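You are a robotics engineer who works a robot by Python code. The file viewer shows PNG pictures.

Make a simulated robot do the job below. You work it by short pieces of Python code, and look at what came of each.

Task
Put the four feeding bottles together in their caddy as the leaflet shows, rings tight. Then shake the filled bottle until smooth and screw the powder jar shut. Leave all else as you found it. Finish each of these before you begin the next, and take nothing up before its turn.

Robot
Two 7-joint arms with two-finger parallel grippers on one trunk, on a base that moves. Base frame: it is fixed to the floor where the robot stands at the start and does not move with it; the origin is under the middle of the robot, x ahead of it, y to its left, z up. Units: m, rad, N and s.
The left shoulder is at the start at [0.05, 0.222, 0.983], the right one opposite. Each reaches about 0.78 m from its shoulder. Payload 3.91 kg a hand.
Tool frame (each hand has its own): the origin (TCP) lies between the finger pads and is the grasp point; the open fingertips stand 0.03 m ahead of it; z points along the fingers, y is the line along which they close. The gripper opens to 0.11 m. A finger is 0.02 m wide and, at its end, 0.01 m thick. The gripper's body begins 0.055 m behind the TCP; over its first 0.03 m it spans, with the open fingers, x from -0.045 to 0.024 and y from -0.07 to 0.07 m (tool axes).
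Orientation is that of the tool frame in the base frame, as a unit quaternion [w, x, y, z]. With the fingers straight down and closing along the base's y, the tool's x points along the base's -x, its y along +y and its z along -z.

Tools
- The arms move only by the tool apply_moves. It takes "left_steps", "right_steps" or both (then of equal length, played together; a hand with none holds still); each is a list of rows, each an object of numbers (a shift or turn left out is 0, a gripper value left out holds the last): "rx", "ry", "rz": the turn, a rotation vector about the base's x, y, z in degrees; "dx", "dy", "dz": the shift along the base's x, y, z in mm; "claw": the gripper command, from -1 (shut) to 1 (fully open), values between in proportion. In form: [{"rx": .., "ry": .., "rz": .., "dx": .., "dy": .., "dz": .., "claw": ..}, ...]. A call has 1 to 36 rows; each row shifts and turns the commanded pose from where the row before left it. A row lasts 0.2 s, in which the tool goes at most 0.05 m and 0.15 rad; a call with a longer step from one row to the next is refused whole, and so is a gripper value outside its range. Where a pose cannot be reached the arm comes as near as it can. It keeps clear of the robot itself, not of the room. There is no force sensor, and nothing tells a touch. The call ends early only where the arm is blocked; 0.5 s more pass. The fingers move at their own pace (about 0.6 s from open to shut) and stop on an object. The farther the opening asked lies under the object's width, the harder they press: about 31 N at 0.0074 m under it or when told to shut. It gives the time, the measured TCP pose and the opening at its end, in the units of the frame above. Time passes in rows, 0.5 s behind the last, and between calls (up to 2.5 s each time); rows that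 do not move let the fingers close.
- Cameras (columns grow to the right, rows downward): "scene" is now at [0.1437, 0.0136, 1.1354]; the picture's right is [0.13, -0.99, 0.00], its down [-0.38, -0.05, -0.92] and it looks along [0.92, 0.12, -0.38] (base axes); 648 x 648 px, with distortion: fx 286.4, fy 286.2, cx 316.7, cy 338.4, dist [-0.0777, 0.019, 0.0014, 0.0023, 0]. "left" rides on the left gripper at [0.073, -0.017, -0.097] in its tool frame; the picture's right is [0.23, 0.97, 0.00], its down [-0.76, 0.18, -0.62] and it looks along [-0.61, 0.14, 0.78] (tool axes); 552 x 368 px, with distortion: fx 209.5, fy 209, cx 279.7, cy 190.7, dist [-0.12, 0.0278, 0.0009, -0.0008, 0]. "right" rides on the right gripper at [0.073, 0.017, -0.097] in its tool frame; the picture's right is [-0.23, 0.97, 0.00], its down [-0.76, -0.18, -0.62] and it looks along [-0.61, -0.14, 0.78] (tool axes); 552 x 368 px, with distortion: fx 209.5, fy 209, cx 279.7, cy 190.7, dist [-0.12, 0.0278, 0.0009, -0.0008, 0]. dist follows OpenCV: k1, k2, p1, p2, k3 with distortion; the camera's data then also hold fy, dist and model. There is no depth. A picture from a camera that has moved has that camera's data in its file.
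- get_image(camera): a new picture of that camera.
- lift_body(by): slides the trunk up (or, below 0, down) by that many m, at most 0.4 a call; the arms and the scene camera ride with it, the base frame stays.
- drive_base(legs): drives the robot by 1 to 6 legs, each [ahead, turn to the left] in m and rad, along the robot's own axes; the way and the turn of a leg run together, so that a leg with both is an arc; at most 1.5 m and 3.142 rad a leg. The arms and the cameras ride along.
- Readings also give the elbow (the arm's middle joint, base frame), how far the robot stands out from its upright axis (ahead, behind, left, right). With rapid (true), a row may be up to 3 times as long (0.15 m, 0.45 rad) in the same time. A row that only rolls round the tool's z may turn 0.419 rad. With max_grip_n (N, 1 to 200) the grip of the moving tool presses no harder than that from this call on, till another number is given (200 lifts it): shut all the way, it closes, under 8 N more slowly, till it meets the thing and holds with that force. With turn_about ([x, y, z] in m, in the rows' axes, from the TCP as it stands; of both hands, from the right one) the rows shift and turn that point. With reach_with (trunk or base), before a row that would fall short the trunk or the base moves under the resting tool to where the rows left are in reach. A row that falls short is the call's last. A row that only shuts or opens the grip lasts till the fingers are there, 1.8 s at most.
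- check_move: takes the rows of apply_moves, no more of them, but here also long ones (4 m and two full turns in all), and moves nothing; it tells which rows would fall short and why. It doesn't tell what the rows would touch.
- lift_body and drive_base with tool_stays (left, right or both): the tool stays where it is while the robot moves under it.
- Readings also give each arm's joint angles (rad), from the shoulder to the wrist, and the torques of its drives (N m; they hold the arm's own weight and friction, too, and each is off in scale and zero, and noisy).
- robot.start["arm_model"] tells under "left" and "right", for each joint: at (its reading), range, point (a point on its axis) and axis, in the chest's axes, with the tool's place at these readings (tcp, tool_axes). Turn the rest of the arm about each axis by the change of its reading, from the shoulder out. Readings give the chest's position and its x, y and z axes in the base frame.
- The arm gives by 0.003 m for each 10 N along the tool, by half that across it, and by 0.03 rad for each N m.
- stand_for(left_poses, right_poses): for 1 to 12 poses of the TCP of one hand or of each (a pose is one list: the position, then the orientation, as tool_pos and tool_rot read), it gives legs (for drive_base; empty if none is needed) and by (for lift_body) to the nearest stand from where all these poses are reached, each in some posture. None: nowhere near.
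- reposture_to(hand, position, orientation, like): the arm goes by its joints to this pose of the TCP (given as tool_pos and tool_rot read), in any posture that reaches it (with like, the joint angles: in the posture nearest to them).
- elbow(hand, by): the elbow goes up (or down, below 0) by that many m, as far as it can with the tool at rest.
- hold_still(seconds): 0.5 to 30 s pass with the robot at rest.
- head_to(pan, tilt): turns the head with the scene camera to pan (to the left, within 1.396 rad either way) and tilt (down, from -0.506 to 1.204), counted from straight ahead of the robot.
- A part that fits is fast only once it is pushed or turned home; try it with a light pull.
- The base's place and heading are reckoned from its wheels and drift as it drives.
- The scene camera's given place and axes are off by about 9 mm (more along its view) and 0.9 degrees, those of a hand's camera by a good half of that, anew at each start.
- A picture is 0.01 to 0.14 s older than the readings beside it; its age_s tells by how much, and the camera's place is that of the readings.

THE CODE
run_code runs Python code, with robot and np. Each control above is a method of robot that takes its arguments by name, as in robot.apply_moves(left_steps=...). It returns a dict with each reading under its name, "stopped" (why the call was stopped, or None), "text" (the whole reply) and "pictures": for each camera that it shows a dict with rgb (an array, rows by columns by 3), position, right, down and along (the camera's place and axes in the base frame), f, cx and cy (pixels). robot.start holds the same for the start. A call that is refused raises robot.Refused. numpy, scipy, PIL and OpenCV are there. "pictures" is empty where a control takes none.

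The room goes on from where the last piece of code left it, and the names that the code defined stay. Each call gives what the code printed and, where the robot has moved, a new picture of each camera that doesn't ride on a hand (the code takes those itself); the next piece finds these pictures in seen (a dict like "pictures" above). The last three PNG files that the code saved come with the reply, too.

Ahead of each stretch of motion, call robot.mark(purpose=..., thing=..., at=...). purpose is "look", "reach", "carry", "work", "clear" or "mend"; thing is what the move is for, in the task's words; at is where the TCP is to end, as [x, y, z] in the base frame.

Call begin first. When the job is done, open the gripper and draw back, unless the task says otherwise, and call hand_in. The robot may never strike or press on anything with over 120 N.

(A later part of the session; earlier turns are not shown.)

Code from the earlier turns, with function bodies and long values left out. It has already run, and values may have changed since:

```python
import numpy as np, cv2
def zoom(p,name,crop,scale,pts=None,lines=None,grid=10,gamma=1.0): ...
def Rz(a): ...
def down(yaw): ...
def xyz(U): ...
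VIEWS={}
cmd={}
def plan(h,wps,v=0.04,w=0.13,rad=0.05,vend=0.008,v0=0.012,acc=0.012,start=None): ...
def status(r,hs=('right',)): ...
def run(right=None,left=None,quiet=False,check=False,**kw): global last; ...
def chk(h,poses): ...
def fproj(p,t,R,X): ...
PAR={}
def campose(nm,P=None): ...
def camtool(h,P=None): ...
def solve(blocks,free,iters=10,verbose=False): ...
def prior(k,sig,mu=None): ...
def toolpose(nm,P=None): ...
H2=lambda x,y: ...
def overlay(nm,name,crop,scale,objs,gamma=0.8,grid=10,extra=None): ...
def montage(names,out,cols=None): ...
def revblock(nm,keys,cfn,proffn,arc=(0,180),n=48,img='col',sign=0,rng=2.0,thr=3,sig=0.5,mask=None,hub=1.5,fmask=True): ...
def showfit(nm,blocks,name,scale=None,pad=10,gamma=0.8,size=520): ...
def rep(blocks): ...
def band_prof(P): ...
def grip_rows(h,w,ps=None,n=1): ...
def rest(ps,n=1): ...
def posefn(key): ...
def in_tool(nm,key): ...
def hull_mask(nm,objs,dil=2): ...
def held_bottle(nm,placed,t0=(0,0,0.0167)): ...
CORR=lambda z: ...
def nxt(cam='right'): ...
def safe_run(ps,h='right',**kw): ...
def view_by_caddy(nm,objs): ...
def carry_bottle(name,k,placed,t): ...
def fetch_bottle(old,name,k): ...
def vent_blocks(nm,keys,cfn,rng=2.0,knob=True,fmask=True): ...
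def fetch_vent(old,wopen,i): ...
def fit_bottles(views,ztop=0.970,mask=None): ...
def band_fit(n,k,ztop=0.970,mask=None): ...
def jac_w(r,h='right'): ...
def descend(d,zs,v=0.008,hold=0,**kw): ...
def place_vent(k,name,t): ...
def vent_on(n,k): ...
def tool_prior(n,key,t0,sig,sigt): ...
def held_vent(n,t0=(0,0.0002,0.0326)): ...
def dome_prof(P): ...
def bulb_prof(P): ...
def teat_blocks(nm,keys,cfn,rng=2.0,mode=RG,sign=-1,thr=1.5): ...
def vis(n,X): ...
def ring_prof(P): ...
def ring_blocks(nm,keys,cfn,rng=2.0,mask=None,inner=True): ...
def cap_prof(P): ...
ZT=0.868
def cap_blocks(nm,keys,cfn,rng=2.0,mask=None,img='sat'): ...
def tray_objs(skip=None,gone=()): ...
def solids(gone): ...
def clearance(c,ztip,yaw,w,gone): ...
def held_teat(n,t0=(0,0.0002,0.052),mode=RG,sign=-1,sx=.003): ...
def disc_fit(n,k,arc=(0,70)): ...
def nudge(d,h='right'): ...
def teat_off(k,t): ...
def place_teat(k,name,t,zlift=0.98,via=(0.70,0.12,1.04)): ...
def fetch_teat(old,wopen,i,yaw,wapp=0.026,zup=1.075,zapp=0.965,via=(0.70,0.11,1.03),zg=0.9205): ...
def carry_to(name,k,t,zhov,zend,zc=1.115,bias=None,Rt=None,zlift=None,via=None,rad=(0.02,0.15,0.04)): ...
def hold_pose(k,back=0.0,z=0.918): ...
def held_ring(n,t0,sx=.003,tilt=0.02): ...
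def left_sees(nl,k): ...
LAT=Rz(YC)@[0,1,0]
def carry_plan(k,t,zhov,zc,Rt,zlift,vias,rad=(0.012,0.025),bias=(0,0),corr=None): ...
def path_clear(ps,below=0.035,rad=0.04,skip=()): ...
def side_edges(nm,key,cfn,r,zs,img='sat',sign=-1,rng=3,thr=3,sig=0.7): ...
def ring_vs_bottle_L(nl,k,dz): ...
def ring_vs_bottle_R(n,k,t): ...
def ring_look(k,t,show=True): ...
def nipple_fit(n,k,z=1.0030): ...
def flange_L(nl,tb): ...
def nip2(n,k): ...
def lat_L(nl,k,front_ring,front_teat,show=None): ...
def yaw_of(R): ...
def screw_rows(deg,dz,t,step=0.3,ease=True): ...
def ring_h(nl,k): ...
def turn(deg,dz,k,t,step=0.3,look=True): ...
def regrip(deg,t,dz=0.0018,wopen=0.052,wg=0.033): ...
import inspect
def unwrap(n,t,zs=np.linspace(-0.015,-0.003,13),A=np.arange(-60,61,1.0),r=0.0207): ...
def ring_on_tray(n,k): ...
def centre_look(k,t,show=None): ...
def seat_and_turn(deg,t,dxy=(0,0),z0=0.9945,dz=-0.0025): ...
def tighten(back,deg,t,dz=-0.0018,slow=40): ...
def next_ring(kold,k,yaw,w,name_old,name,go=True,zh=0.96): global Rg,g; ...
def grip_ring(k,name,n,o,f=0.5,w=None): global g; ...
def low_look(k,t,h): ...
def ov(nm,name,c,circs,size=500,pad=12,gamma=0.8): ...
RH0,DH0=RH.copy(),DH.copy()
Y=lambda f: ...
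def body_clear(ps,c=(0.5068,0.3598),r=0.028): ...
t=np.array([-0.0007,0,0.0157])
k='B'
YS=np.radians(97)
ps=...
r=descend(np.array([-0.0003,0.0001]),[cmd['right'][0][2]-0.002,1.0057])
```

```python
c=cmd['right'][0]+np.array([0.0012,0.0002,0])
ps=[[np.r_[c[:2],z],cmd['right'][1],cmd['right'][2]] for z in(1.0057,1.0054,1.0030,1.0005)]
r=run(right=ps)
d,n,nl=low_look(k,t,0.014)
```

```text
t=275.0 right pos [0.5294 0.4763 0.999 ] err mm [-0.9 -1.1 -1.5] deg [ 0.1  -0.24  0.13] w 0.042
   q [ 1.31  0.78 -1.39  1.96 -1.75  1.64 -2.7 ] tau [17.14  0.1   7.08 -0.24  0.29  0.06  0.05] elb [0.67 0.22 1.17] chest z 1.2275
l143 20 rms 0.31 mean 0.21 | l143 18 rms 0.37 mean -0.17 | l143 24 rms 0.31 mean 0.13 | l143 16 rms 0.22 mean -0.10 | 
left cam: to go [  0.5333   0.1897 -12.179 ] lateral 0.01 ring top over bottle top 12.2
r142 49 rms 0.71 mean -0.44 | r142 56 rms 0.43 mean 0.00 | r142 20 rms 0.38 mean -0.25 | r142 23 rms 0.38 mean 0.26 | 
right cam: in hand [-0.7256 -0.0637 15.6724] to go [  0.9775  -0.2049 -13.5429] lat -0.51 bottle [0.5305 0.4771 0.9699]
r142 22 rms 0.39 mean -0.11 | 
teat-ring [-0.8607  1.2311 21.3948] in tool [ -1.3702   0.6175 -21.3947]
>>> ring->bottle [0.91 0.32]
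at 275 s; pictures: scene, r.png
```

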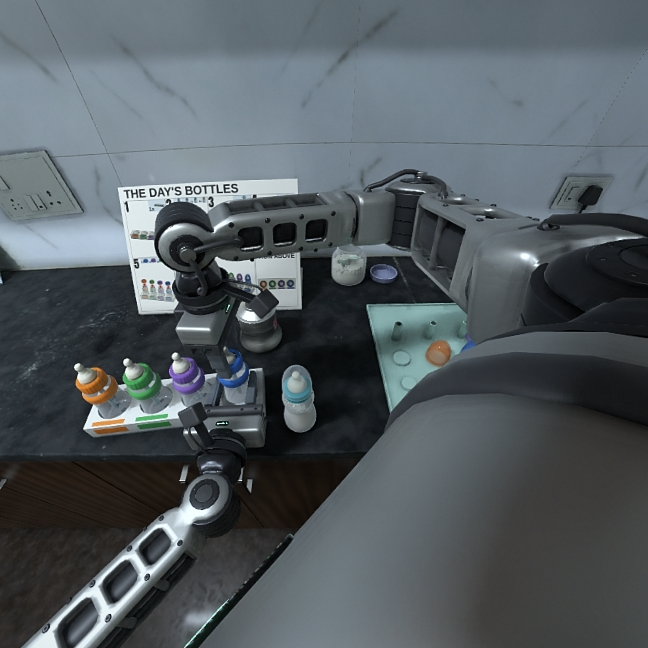

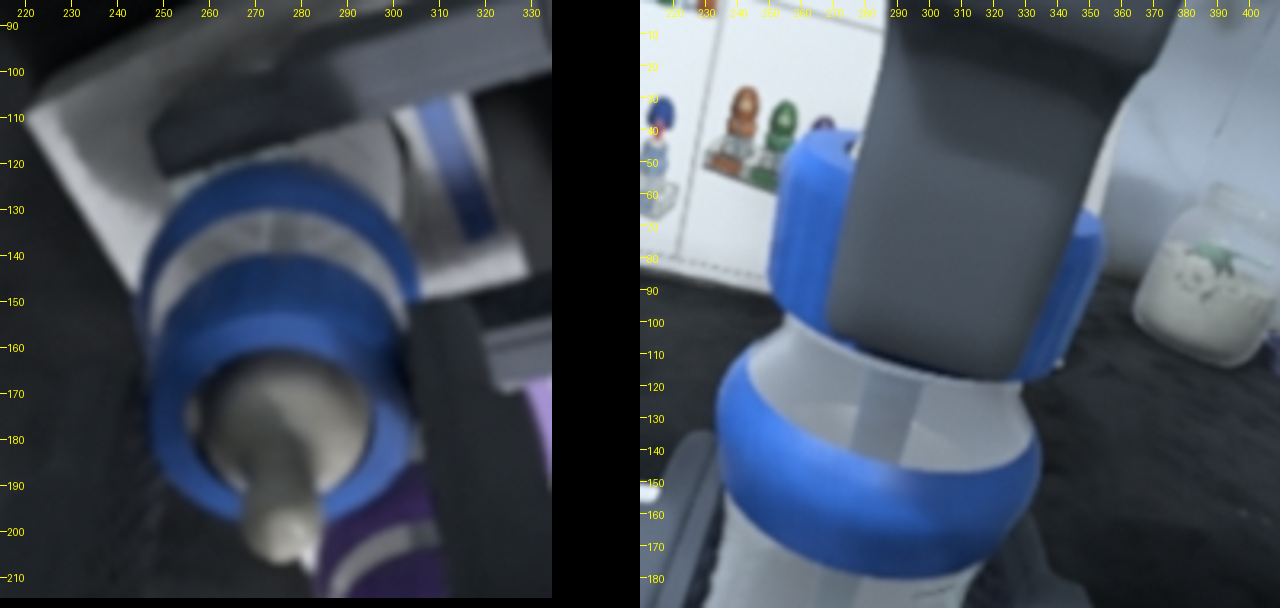

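```python
ps=seat_and_turn(316,t,(0.0004,0.0002),z0=0.9935)
robot.mark(purpose="work",thing="blue ring",at=[float(v) for v in ps[-1][0]])
r=safe_run(ps);status(r,('left',))
n=nxt();nl=nxt('left');ring_h(nl,k)
zoom(VIEWS[n],'a.png',(205,75,345,225),4);zoom(VIEWS[nl],'b.png',(200,20,400,250),2.7);montage(['a.png','b.png'],'r.png')
```

```text
t=279.4 right pos [0.5313 0.4779 0.9928] err mm [0.2 0.  1.8] deg [ 0.29 -0.22  0.36] w 0.042
   q [ 1.05  0.72 -1.1   1.95 -1.9   1.8   2.75] tau [12.47  0.86  4.19 -0.01  0.52 -0.25  0.26] elb [0.65 0.22 1.12] chest z 1.2324
t=279.4 left pos [0.5144 0.4738 0.9206] err mm [-0.8 -0.   0.7] deg [ 0.01  0.07 -0.12] w 0.0469
   q [ 0.57  0.19 -1.52  1.63  2.24  0.72  1.56] tau [ 9.98 -4.61  3.62  6.03 -0.91 -0.27  0.04] elb [0.07 0.55 0.98] chest z 1.2324
l145 20 rms 0.30 mean 0.20 | l145 18 rms 0.44 mean -0.19 | l145 30 rms 0.34 mean -0.00 | l145 8 rms 0.40 mean -0.06 | 
left cam: to go [-1.1111 -0.3226 -6.1913] lateral 0.06 ring top over bottle top 6.2
at 279 s; pictures: scene, r.png
```

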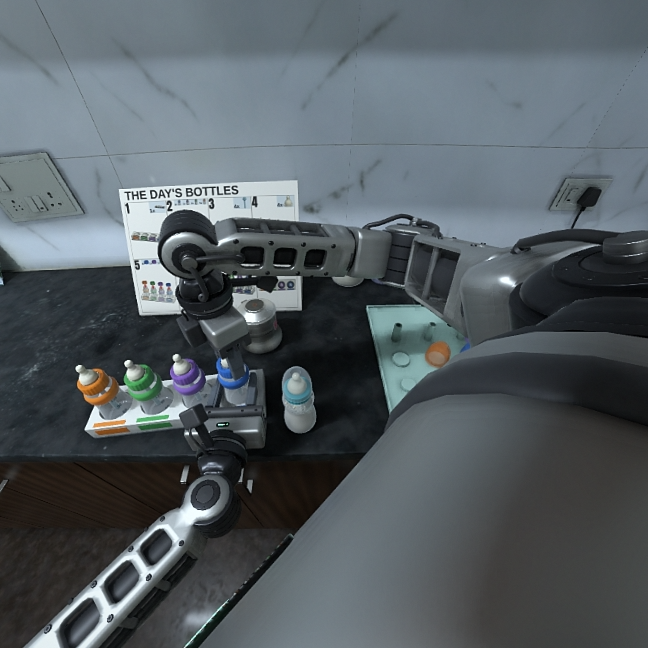

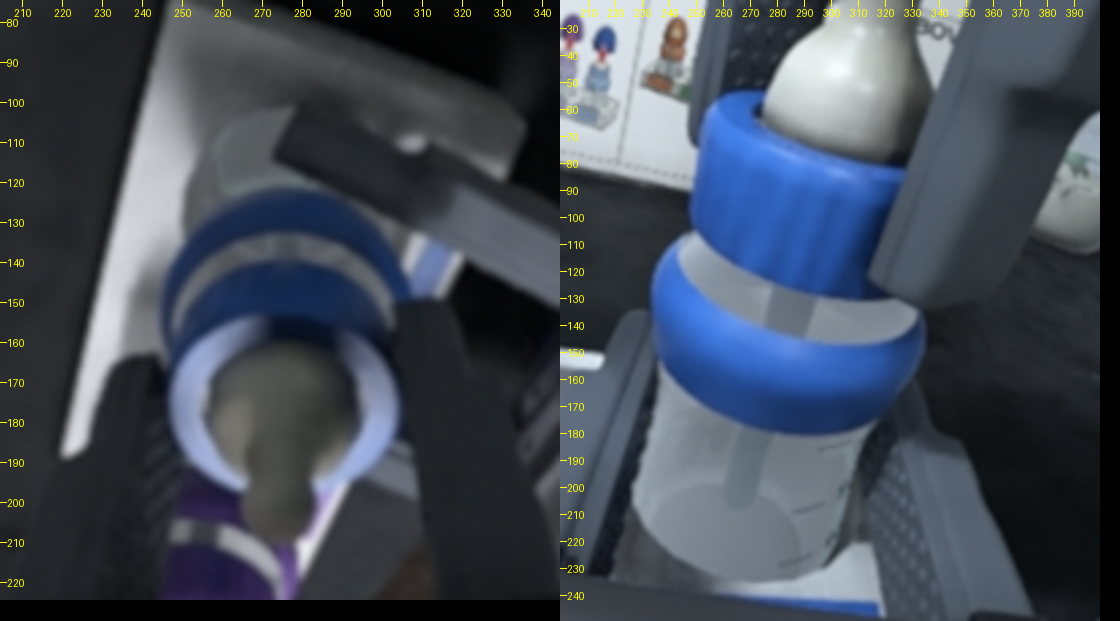

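```python
nl0=nl
ps=tighten(195,158,t,dz=-0.0014);print(len(ps))
r=safe_run(ps);status(r,('left',))
n=nxt();nl=nxt('left');ring_h(nl,k)
zoom(VIEWS[n],'a.png',(205,75,345,225),4);zoom(VIEWS[nl],'b.png',(200,20,400,250),2.7);zoom(VIEWS[nl0],'c.png',(200,20,400,250),2.7);montage(['a.png','c.png','b.png'],'r.png')
```

```text
22
t=284.5 right pos [0.5299 0.4776 0.9895] err mm [-1.4 -0.7 -1.9] deg [-0.23 -0.11  1.77] w 0.042
   q [ 1.08  0.73 -1.15  1.94 -1.88  1.77  2.09] tau [16.76  1.13  7.51 -0.43 -0.03  0.07  1.41] elb [0.65 0.22 1.13] chest z 1.2308
t=284.5 left pos [0.5146 0.4735 0.9207] err mm [-0.6 -0.3  0.8] deg [ 0.02 -0.03 -1.52] w 0.0465
   q [ 0.58  0.2  -1.52  1.63  2.25  0.69  1.56] tau [ 9.36 -3.29  4.38  4.13 -0.5   0.92  0.04] elb [0.07 0.56 0.98] chest z 1.2308
l147 19 rms 0.41 mean 0.28 | l147 20 rms 0.59 mean -0.23 | l147 38 rms 0.33 mean 0.03 | l147 16 rms 0.28 mean -0.13 | 
left cam: to go [-0.4524 -0.222  -5.4557] lateral -0.06 ring top over bottle top 5.5
at 285 s; pictures: scene, r.png
```

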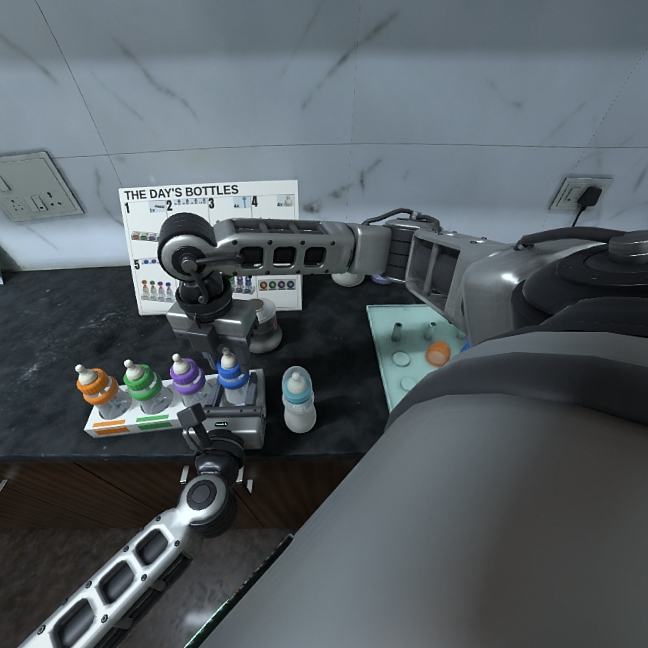

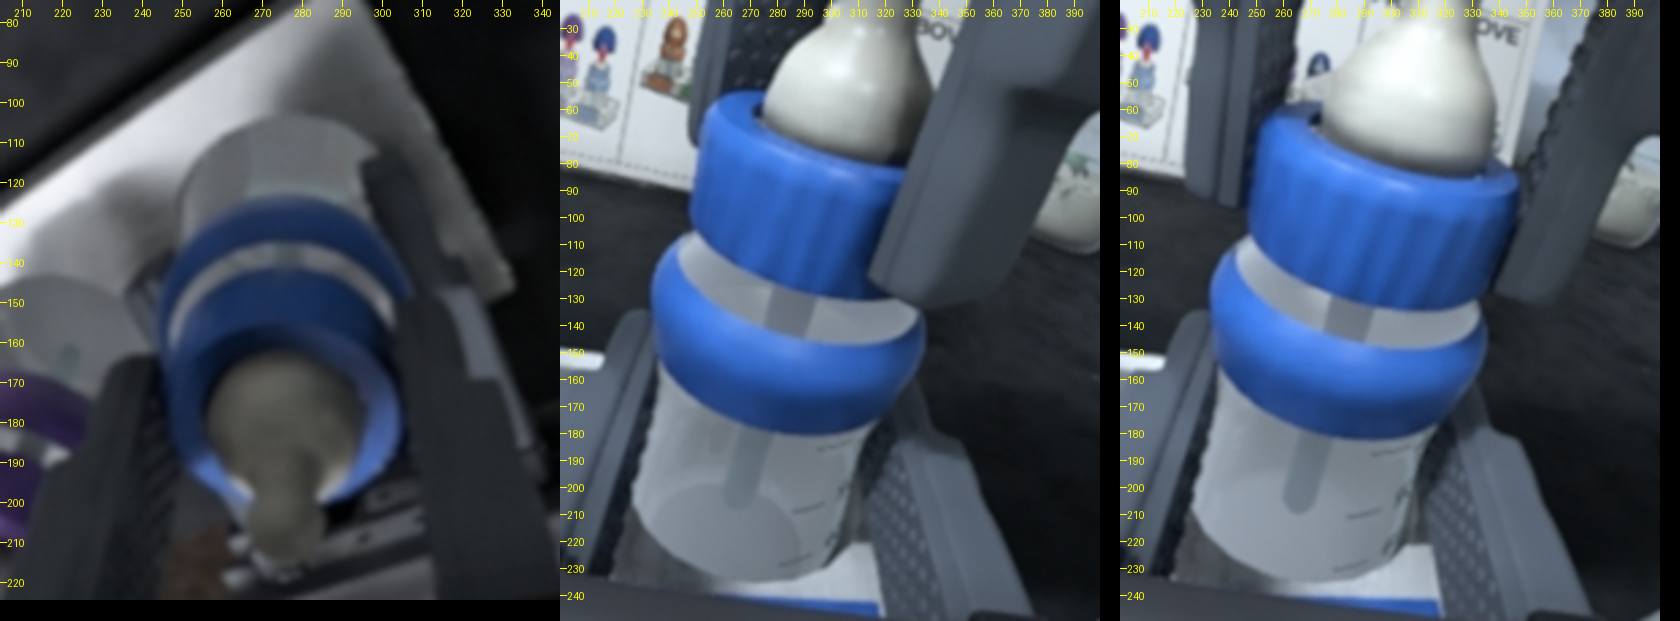

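```python
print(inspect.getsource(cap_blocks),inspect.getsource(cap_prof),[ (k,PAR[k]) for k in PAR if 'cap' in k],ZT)
base=['RO','RG','RP','RB','T1','T2','T3','T4']
for order in ['OGPB','OGBP']:
    gone=list(base)
    for j in order:
        gone.append('C'+j)
        print(order,j,[(y,)+tuple((round(d*1000),nm) for d,nm in [clearance(PAR['C'+j],0.873,np.radians(y),0.060,gone)]) for y in range(-120,31,15)])
```

```text
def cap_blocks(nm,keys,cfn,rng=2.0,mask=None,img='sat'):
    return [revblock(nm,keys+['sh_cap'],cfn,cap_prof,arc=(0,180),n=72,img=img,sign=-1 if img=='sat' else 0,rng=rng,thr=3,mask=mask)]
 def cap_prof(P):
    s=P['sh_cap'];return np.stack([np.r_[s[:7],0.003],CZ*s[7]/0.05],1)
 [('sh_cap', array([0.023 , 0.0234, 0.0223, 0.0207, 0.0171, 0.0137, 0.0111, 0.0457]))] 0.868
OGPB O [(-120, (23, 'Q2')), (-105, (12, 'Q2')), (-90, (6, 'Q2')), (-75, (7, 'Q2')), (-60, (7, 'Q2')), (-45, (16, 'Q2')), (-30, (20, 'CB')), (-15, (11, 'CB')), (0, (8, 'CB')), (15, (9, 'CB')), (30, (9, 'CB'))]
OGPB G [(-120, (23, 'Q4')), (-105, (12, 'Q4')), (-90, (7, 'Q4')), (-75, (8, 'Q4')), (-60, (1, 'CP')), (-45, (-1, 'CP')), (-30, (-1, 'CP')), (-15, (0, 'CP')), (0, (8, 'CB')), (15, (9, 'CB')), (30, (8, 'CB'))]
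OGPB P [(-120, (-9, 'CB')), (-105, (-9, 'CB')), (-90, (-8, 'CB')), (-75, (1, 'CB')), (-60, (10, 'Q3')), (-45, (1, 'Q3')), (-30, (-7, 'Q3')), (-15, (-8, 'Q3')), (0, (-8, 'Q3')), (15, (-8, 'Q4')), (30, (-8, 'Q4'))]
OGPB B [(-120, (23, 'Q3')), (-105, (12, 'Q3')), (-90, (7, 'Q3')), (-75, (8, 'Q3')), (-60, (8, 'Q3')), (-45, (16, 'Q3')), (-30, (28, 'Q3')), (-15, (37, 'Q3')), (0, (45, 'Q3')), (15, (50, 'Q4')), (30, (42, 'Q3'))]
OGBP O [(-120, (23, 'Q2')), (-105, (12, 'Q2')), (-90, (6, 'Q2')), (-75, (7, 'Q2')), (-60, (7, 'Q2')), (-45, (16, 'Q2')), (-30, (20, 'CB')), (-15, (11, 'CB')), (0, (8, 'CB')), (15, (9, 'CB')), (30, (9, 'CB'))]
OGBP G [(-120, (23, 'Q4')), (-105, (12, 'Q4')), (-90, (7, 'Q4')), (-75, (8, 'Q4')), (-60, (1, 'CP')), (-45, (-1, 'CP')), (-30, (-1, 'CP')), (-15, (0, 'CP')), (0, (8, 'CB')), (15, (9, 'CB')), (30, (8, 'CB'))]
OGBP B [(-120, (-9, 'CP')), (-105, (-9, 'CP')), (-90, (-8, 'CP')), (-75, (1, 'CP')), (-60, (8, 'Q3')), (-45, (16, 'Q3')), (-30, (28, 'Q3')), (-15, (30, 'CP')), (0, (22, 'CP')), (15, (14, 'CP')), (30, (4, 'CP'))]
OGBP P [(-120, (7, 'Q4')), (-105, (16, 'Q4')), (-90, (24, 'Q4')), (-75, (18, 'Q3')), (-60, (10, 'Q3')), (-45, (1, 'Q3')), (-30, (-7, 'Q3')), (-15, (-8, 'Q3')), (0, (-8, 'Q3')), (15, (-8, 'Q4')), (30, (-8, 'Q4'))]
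at 285 s; pictures: none, as the robot has not moved
```

```python
RH,DH=RH0.copy(),DH0.copy()
tcL,RtL=camtool('left',PAR)
def seesL(p,R,X): return fproj(VIEWS[nl],p+R@tcL,R@RtL,np.array(X))
for lat,back,z,yw in[(0.076,0.07,0.95,0),(0.076,0.07,0.96,5),(0.06,0.07,0.96,0),(0.114,0.07,0.95,0),(0.09,0.07,0.955,0)]:
    p=hold_pose('B',back,z)+lat*LAT;R=Rz(np.radians(yw))@RH
    print(lat,back,z,yw,p.round(3),seesL(p,R,[np.r_[PAR['B'+j],zz] for j in 'OGPB' for zz in(0.975,1.014)]).round().tolist(),chk('left',[(p,R)]))
```

```text
0.076 0.07 0.95 0 [0.427 0.521 0.96 ] [[87.0, 60.0], [55.0, -15.0], [187.0, 79.0], [185.0, 19.0], [283.0, 99.0], [296.0, 45.0], [369.0, 120.0], [393.0, 75.0]] every row is in reach
0.076 0.07 0.96 5 [0.427 0.521 0.97 ] [[112.0, 71.0], [95.0, 12.0], [199.0, 91.0], [199.0, 37.0], [289.0, 112.0], [302.0, 63.0], [373.0, 136.0], [397.0, 93.0]] every row is in reach
0.06 0.07 0.96 0 [0.433 0.506 0.97 ] [[71.0, 70.0], [35.0, -1.0], [168.0, 88.0], [162.0, 32.0], [261.0, 106.0], [270.0, 55.0], [347.0, 126.0], [368.0, 82.0]] every row is in reach
0.114 0.07 0.95 0 [0.415 0.557 0.96 ] [[137.0, 69.0], [125.0, 6.0], [237.0, 89.0], [243.0, 32.0], [328.0, 110.0], [348.0, 60.0], [405.0, 131.0], [433.0, 89.0]] every row is in reach
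0.09 0.07 0.955 0 [0.423 0.535 0.965] [[108.0, 71.0], [87.0, 6.0], [205.0, 89.0], [206.0, 32.0], [298.0, 108.0], [314.0, 58.0], [380.0, 129.0], [405.0, 87.0]] every row is in reach
at 285 s; pictures: scene
```

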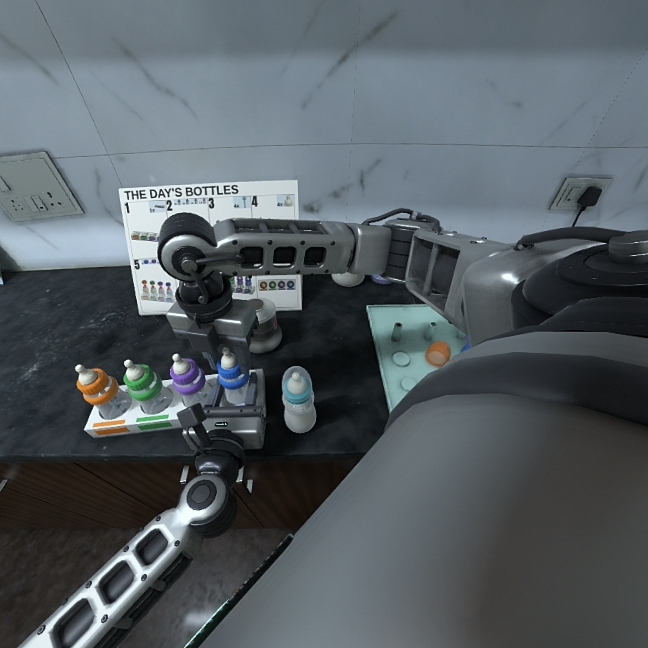

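```python
k='O';yaw=-113;w=0.060
Rg=down(np.radians(yaw));g=np.r_[PAR['CO'],0.903];c=cmd['right'][0]
y0=np.degrees(yaw_of(cmd['right'][1]));y0=y0-360 if y0>90 else y0
psR=grip_rows('right',0.054);Y=lambda f:down(np.radians(y0+(yaw-y0)*f))
psR=psR+plan('right',[(np.r_[c[:2],1.07],None,0.054),(xyz([0.70,0.27,1.07]),Y(0.45),w),(xyz([0.71,0.10,0.995]),Y(0.8),w),(np.r_[g[:2],0.968],Rg,w),(g,Rg,w)],v=0.045,rad=[0.025,0.15,0.1,0.02],start=psR[-1],vend=0.005)
psR=rest(psR,1)
l0=[[cmd['left'][0],cmd['left'][1],0.036],[cmd['left'][0],cmd['left'][1],0.061]]
DB=Rz(np.radians(-5))@DH0
PARK=hold_pose('B',0.08,0.955)+0.076*LAT;RPARK=Rz(np.radians(3))@RH
psL=l0+plan('left',[(cmd['left'][0]-0.068*DB,None,0.061),(PARK,RPARK,0.061)],v=0.025,rad=[0.02],start=l0[-1])
print(len(psR),len(psL),path_clear(psR[:-6],below=0.03,skip=('BB',)),body_clear(psL))
for p in psR[-8:]: print(p[0],round(np.degrees(yaw_of(p[1]))))
r=run(right=psR,left=psL,check=True)
```

```text
21 10 {'BP': 13, 'CO': 30, 'filled': 32, 'Q1': 33, 'Q2': 33} [15, 15, 21, 32, 33, 46, 68, 85, 97, 104]
[0.6809 0.1831 0.9822] -120
[0.6865 0.144  0.975 ] -117
[0.691  0.1129 0.9658] -113
[0.6919 0.1063 0.9411] -113
[0.6919 0.1063 0.9216] -113
[0.6919 0.1063 0.9089] -113
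[0.6919 0.1063 0.903 ] -113
[0.6919 0.1063 0.903 ] -113
21 rows: every row is in reach
at 285 s; pictures: scene
```

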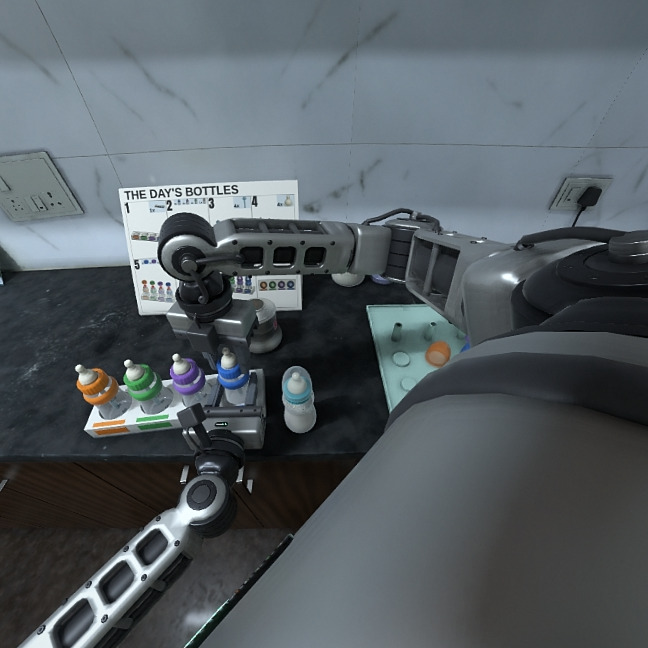

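```python
robot.mark(purpose="clear",thing="blue ring and bottle",at=[float(c[0]),float(c[1]),1.07])
r=run(right=psR[:1]*2,left=psL[:2],quiet=True)
robot.mark(purpose="reach",thing="orange cap",at=[float(v) for v in g])
r=run(right=psR[1:]+grip_rows('right',0.037,psR),left=psL[2:])
n=nxt();nl=nxt('left')
def held_cap(n,t0,sx=.003,sz=0.001,tilt=0.005,mask=None):
    x,R=toolpose(n);PAR['o']=np.r_[x+R@np.array(t0),0,0]
    for it in range(4):
        Bk=[revblock(n,['o'],posefn('o'),cap_prof,arc=(0,180),n=72,img='sat',sign=-1,rng=3.0 if it<2 else 1.5,thr=3,mask=mask)]
        solve(Bk+[tool_prior(n,'o',t0,[sx,.001,sz],tilt)],['o'],3)
    print(n,PAR['o'],in_tool(n,'o'));rep(Bk);return in_tool(n,'o')[0],Bk
t,Bk=held_cap(n,[0,0,toolpose(n)[0][2]-ZT])
showfit(n,Bk,'a.png',size=736);zoom(VIEWS[nl],'b.png',(0,0,552,368),2);montage(['a.png','b.png'],'r.png')
```

```text
t=290.1 right pos [0.6913 0.1054 0.9028] err mm [-0.6 -0.9 -0.2] deg [-0.16  0.03  0.57] w 0.0476
   q [ 1.01  1.96 -1.73  2.03 -1.69  0.87 -0.11] tau [ 3.65  5.92  5.42 -0.76 -0.07  0.11  0.17] elb [ 0.57 -0.08  1.28] chest z 1.2334
t=290.1 left pos [0.4194 0.5188 0.9659] err mm [ 1.4  0.6 -0.4] deg [-0.29  0.17 -0.3 ] w 0.0613
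   q [ 0.52  0.49 -1.48  2.05  2.31  0.91  1.44] tau [ 7.73 -0.53  3.54  4.73 -0.83 -0.19  0.01] elb [-0.01  0.58  1.  ] chest z 1.2334
r148 [ 0.6919  0.1062  0.869  -0.0009  0.0018] (array([ 0.001 , -0.0003,  0.034 ]), array([-0.0015,  0.0022, -1.    ]))
r148 61 rms 0.48 mean 0.02 |
at 290 s; pictures: scene
```

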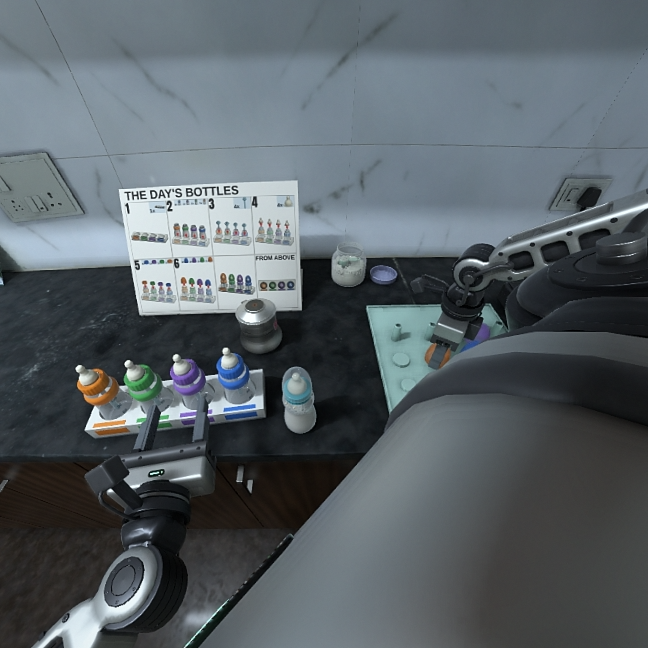

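```python
showfit(n,Bk,'a.png',size=600);zoom(VIEWS[nl],'b.png',(40,0,460,240),3)
```

```text
at 290 s; pictures: a.png, b.png
```

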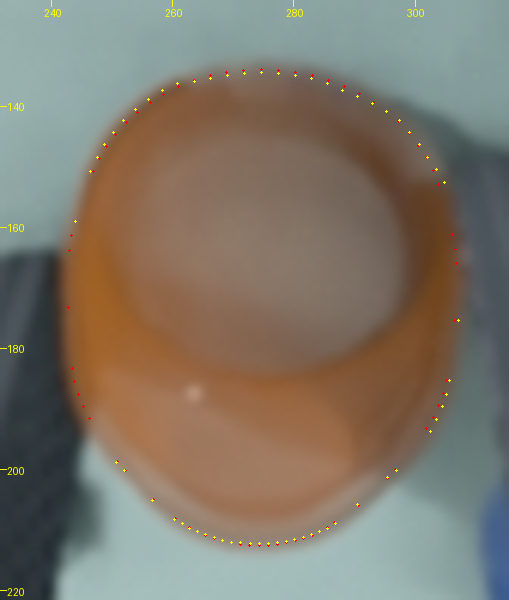

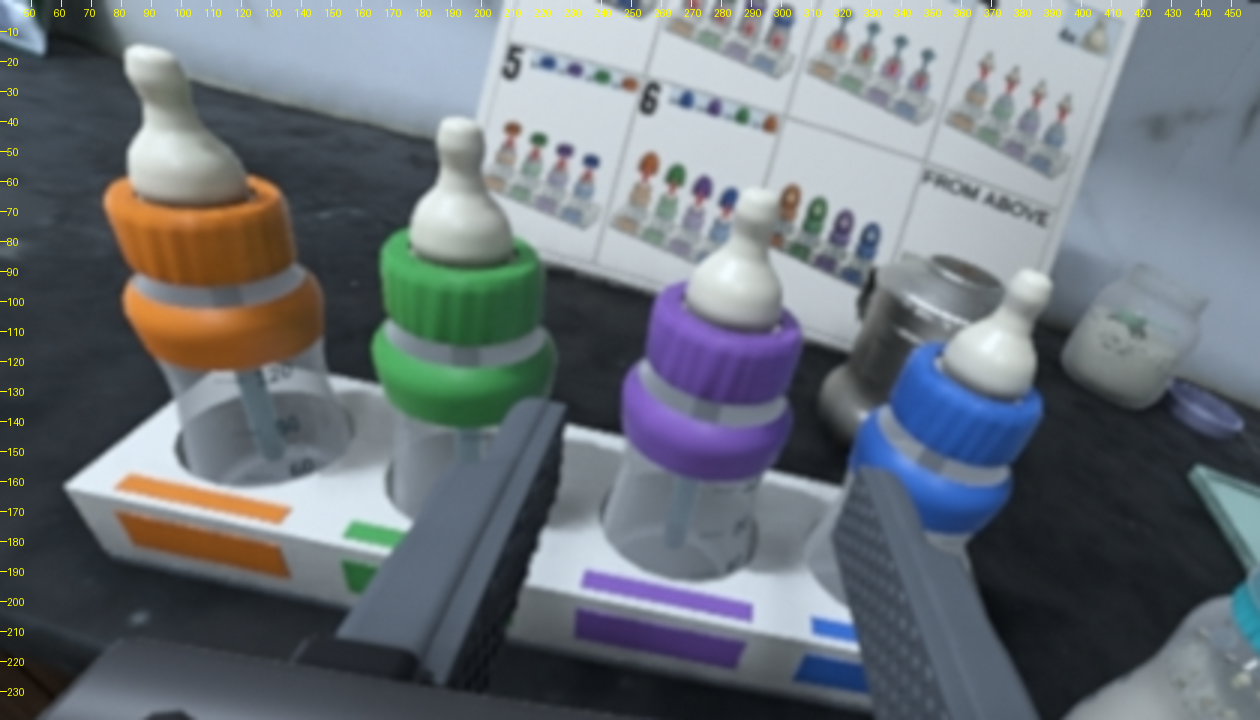

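```python
t=np.array([0.0008,0,0.0345]);k='O';YS=np.radians(-90)
ps=carry_plan(k,t,1.0165,1.08,down(YS),0.968,[(0.70,0.13,0.972)],corr=(0.68,0.27,1.075),bias=np.array([0.0,0.0007]),rad=(0.012,0.022))
print(len(ps),path_clear(ps[3:],skip=('BO','CO')))
for p in ps[:5]+ps[-7:]: print(p[0],round(np.degrees(yaw_of(p[1]))))
r=run(right=ps,check=True);assert 'every row' in r['text']
robot.mark(purpose="carry",thing="orange cap",at=[float(ps[-1][0][0]),float(ps[-1][0][1]),1.002])
r=safe_run(ps)
n=nxt();nl=nxt('left')
x,R=toolpose(n);cb=x+R@t
overlay(n,'a.png',(215,85,335,225),6,[(cb,[(0.0233,0)]),(np.r_[PAR['B'+k],0.975],[(0.0206,-0.017),(0.0263,-0.026)])],gamma=0.7)
zoom(VIEWS[nl],'b.png',(50,0,190,140),6);montage(['a.png','b.png'],'r.png')
```

```text
22 {'CB': 12, 'Q2': 13, 'BG': 15, 'BB': 22, 'Q1': 22}
[0.6919 0.1063 0.9143] -113
[0.6919 0.1063 0.9368] -113
[0.6905 0.113  0.9674] -113
[0.6816 0.1545 0.9691] -111
[0.6725 0.1968 0.9702] -110
[0.4976 0.6137 1.0786] -93
[0.4786 0.6495 1.0792] -92
[0.4628 0.6794 1.0788] -90
[0.4563 0.6916 1.0581] -90
[0.4563 0.6916 1.0375] -90
[0.4563 0.6916 1.0237] -90
[0.4563 0.6916 1.0165] -90
22 rows: every row is in reach
t=295.0 right pos [0.4552 0.6913 1.0152] err mm [-1.1 -0.3 -1.3] deg [-0.32  0.32  0.32] w 0.0476
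   q [ 1.45 -0.03 -1.43  0.87 -1.75  1.6   0.29] tau [22.81 -0.46  5.68 -0.41 -0.08  0.11  0.09] elb [0.52 0.41 1.2 ] chest z 1.2338
at 295 s; pictures: scene, r.png
```

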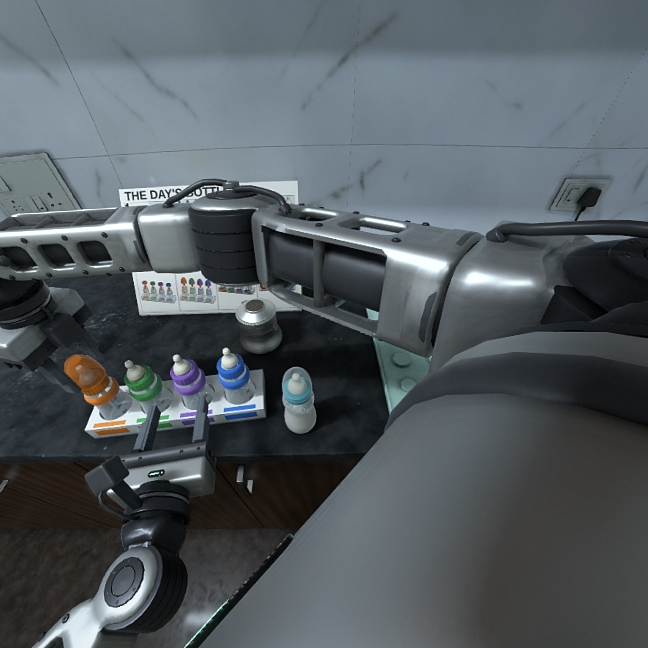

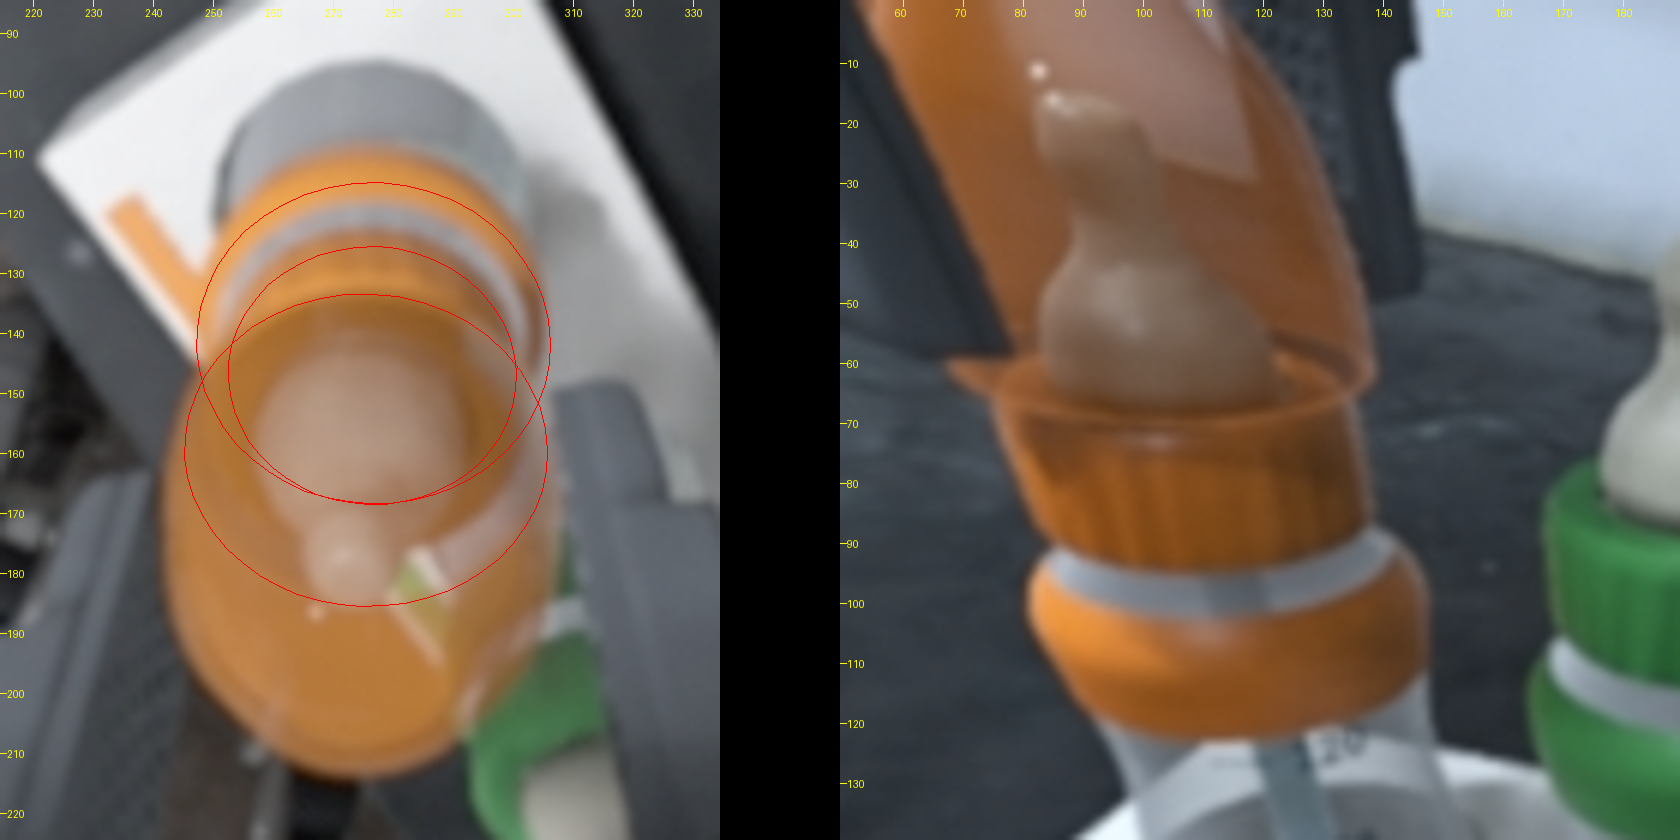

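```python
def ring_axis(n,k,mask=None,arcs=(80,70),z=0.970):
    """bottle top centre from band and the ring's lower edge"""
    PAR['tb']=np.r_[PAR['B'+k],z];c0=PAR['tb'].copy();cf=lambda P:P['tb']
    for it in range(4):
        rg=3.0 if it<2 else 1.5
        Bk=[revblock(n,['tb'],cf,lambda P:P['sh_bot'][2:4],arc=(0,arcs[0]),n=72,img='sat',sign=1,rng=rg,thr=4,mask=mask,fmask=False),
            revblock(n,['tb'],cf,band_prof,arc=(0,85),n=72,img='sat',sign=-1,rng=rg,thr=4,mask=mask,fmask=False),
            revblock(n,['tb'],cf,lambda P:[0.0206,-0.012],arc=(0,arcs[1]),n=72,img='sat',sign=-1,rng=rg,thr=4,mask=mask,fmask=False)]
        solve(Bk+[prior('tb',[.003,.003,.0005],c0)],['tb'],2)
    return PAR['tb'].copy(),Bk
def cap_left(nl,k,tb,front,h):
    PAR['cl']=np.array([0.0,h,0.0236]);C=campose(nl)[0];u=tb-C;u[2]=0;u/=np.linalg.norm(u);l=np.array([-u[1],u[0],0])
    cf=lambda P:tb+l*P['cl'][0]+u*(front@u[:2])+[0,0,P['cl'][1]]
    for it in range(4):
        rg=3 if it<2 else 1.5
        Bk=[side_edges(nl,'cl',cf,lambda P:P['cl'][2],np.linspace(0.0005,0.0035,4),img='col',sign=0,rng=rg,thr=2),
            revblock(nl,['cl'],cf,lambda P:[P['cl'][2],0.0],arc=(0,84),n=120,img='col',sign=0,rng=rg*0.6,thr=2,fmask=False)]
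        solve(Bk+[prior('cl',[.003,.002,.0004],[0,h,0.0236])],['cl'],2)
    return PAR['cl'].copy(),l,Bk
def cap_look(k,t,n=None,nl=None,crop=None):
    n=n or nxt();nl=nl or nxt('left');x,R=toolpose(n);cb=x+R@t
    tb,B1=ring_axis(n,k,mask=hull_mask(n,[(cb,cap_prof(PAR))],2));rep(B1);d=tb-cb;print('right: cap->ring',(d*1000).round(2),'in tool',(R.T@d*1000).round(2))
    tl,B2=ring_axis(nl,k);cl,l,B3=cap_left(nl,k,tl,-d[:2],-d[2]);rep(B2+B3);print('left: cap lateral, height, r',(cl*1000).round(2),'right cam says lateral',round(-d@l*1000,2))
    A=np.array([R[:2,1],0.6*R[:2,0],0.8*l[:2]]);b=np.array([d[:2]@R[:2,1],0.6*d[:2]@R[:2,0],-0.8*cl[0]]);e=np.linalg.lstsq(A,b,rcond=None)[0];print('>>> to go',(e*1000).round(2))
    showfit(n,B1,'a.png',size=600,pad=20);showfit(nl,B2+B3,'b.png',size=700,pad=14);montage(['a.png','b.png'],'r.png');return e,n,nl
e,n,nl=cap_look(k,t,n,nl)
```

```text
r150 32 rms 0.69 mean -0.46 | r150 32 rms 0.21 mean 0.08 | r150 28 rms 0.48 mean 0.32 | 
right: cap->ring [  0.48   2.37 -10.22] in tool [ 2.42  0.54 10.21]
l151 31 rms 0.50 mean -0.34 | l151 32 rms 0.27 mean -0.14 | l151 28 rms 1.46 mean 0.99 | l151 4 rms 0.11 mean -0.05 | l151 44 rms 0.27 mean -0.01 | 
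left: cap lateral, height, r [-0.1  10.49 24.32] right cam says lateral -0.83
>>> to go [0.69 2.02]
at 295 s; pictures: r.png
```

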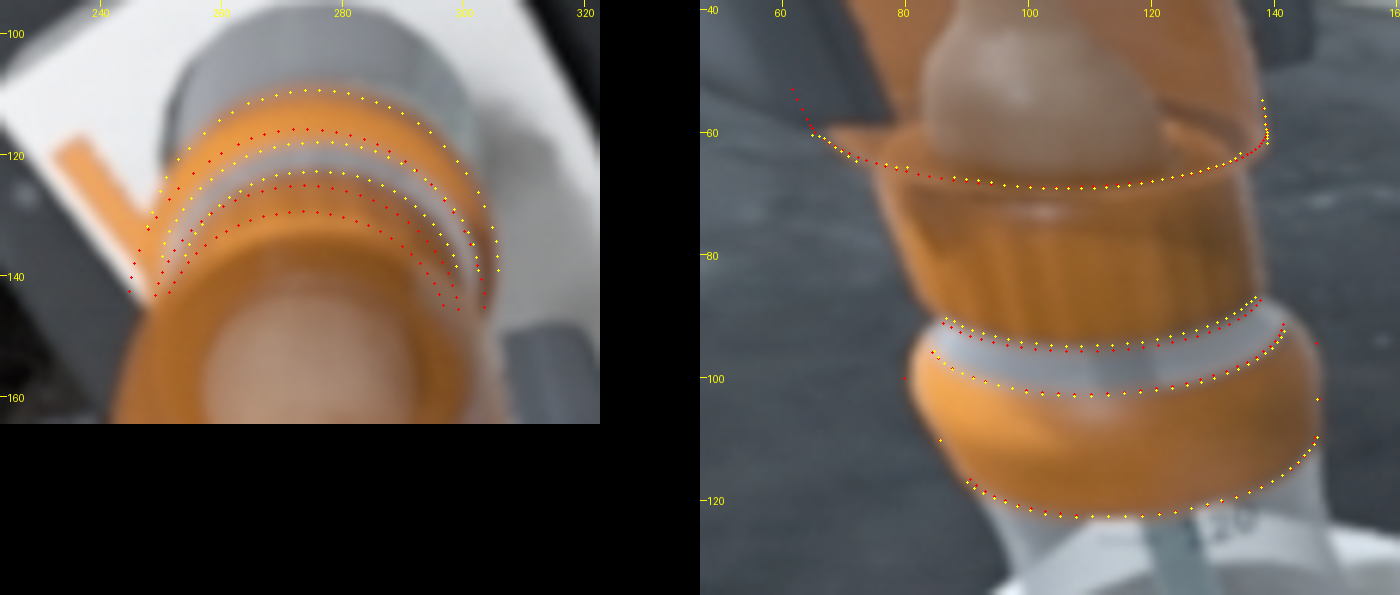

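```python
r=descend(np.array([0.0006,0.0020]),[cmd['right'][0][2]-0.002,1.0075])
def cap_h(k,t,h,crop=None):
    n=nxt();nl=nxt('left');tl,B2=ring_axis(nl,k,arcs=(80,70));cl,l,B3=cap_left(nl,k,tl,np.zeros(2),h);rep(B2+B3);print('left: cap lateral, height over bottle top, r',(cl*1000).round(2))
    u=fproj(VIEWS[nl],*campose(nl),np.array([np.r_[PAR['B'+k],0.975]]))[0].astype(int)
    zoom(VIEWS[n],'a.png',(215,85,335,225),5,gamma=0.8);zoom(VIEWS[nl],'b.png',(u[0]-60,max(u[1]-70,0),u[0]+60,u[1]+70),5,gamma=0.8);showfit(nl,B2+B3,'c.png',size=600,pad=14);montage(['a.png','b.png','c.png'],'r.png');return n,nl
n,nl=cap_h(k,t,0.003)
```

```text
t=295.8 right pos [0.4553 0.6926 1.0053] err mm [-1.6 -1.  -2.2] deg [-0.41  0.24  0.16] w 0.0476
   q [ 1.44 -0.04 -1.44  0.85 -1.76  1.58  0.28] tau [23.61 -1.27  5.7  -0.4   0.05  0.15  0.07] elb [0.52 0.41 1.2 ] chest z 1.2338
l153 31 rms 0.55 mean -0.35 | l153 32 rms 0.25 mean -0.10 | l153 28 rms 1.58 mean 1.07 | l153 4 rms 0.11 mean 0.05 | l153 45 rms 0.24 mean -0.03 | 
left: cap lateral, height over bottle top, r [-0.78  1.03 23.18]
at 296 s; pictures: scene, r.png
```

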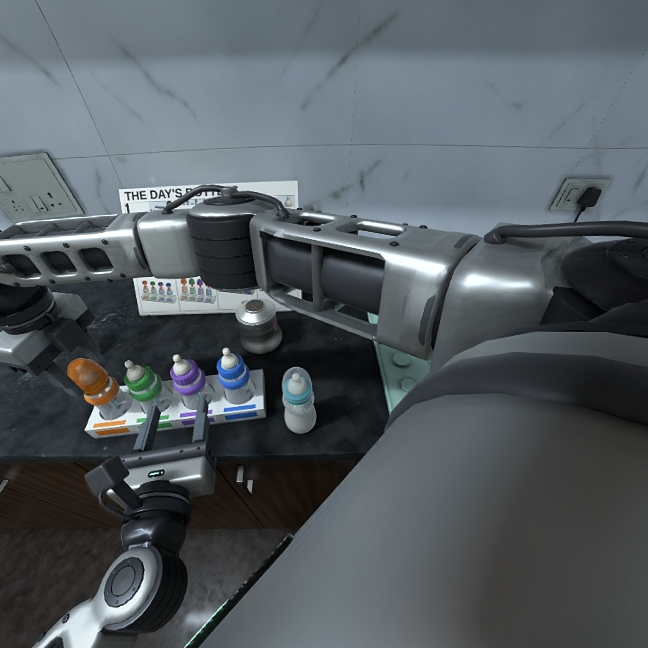

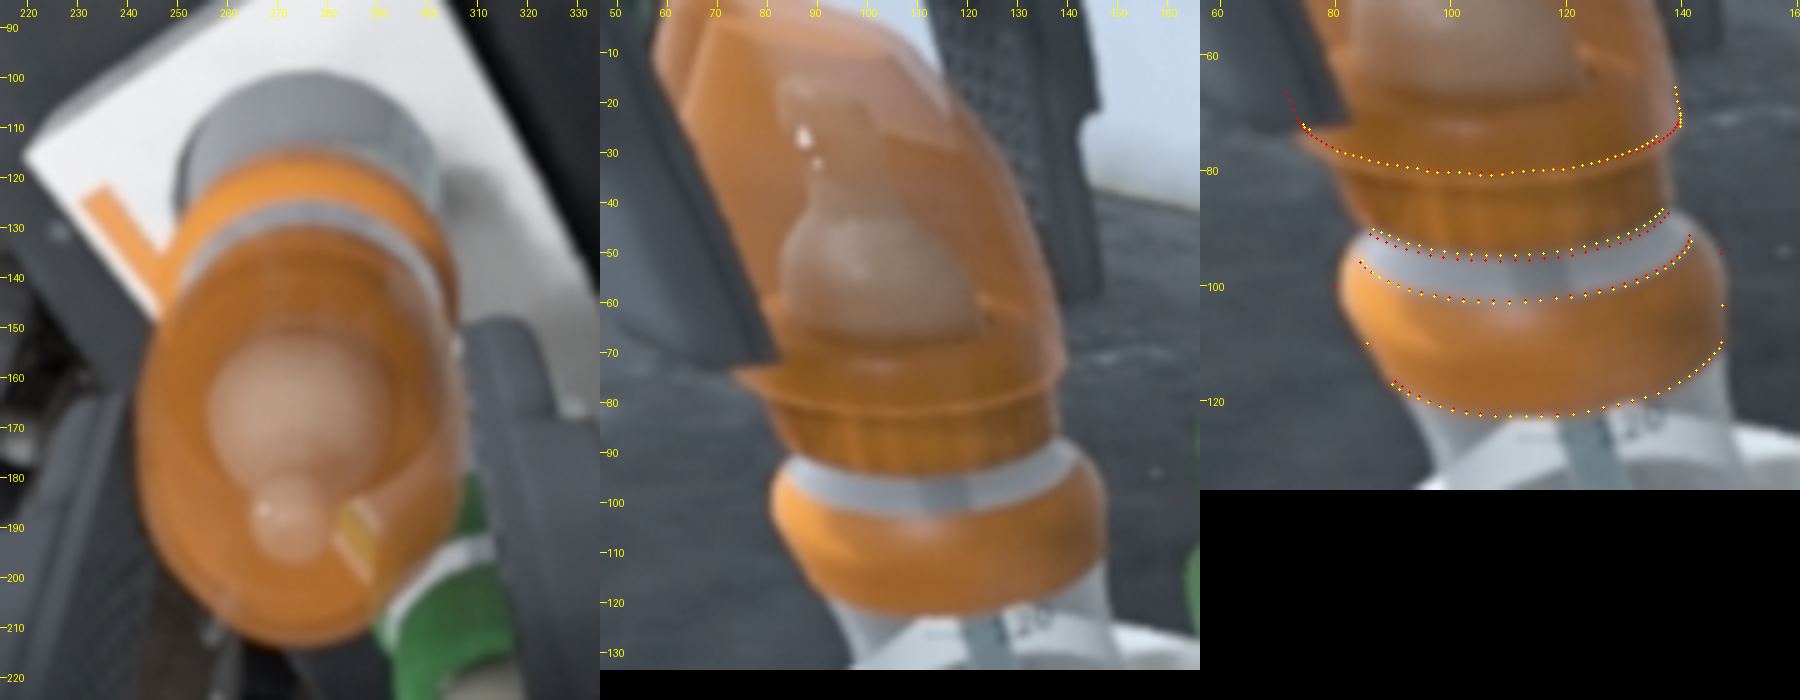

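```python
robot.mark(purpose="work",thing="orange cap",at=[float(cmd['right'][0][0]),float(cmd['right'][0][1]),1.002])
r=descend(np.zeros(2),[0.9985],v=0.004)
n,nl=cap_h(k,t,-0.002)
```

```text
t=296.6 right pos [0.4556 0.6931 1.002 ] err mm [-1.3 -0.5  3.5] deg [-0.08  0.08  0.32] w 0.0476
   q [ 1.43 -0.04 -1.44  0.84 -1.76  1.57  0.28] tau [17.03 -1.28  2.99 -0.78  0.07 -0.11  0.03] elb [0.52 0.41 1.2 ] chest z 1.233
l155 32 rms 0.43 mean -0.25 | l155 33 rms 0.24 mean -0.09 | l155 23 rms 1.68 mean 1.13 | l155 4 rms 0.11 mean 0.02 | l155 43 rms 0.21 mean -0.04 | 
left: cap lateral, height over bottle top, r [-0.61 -2.55 23.22]
at 297 s; pictures: scene, r.png
```

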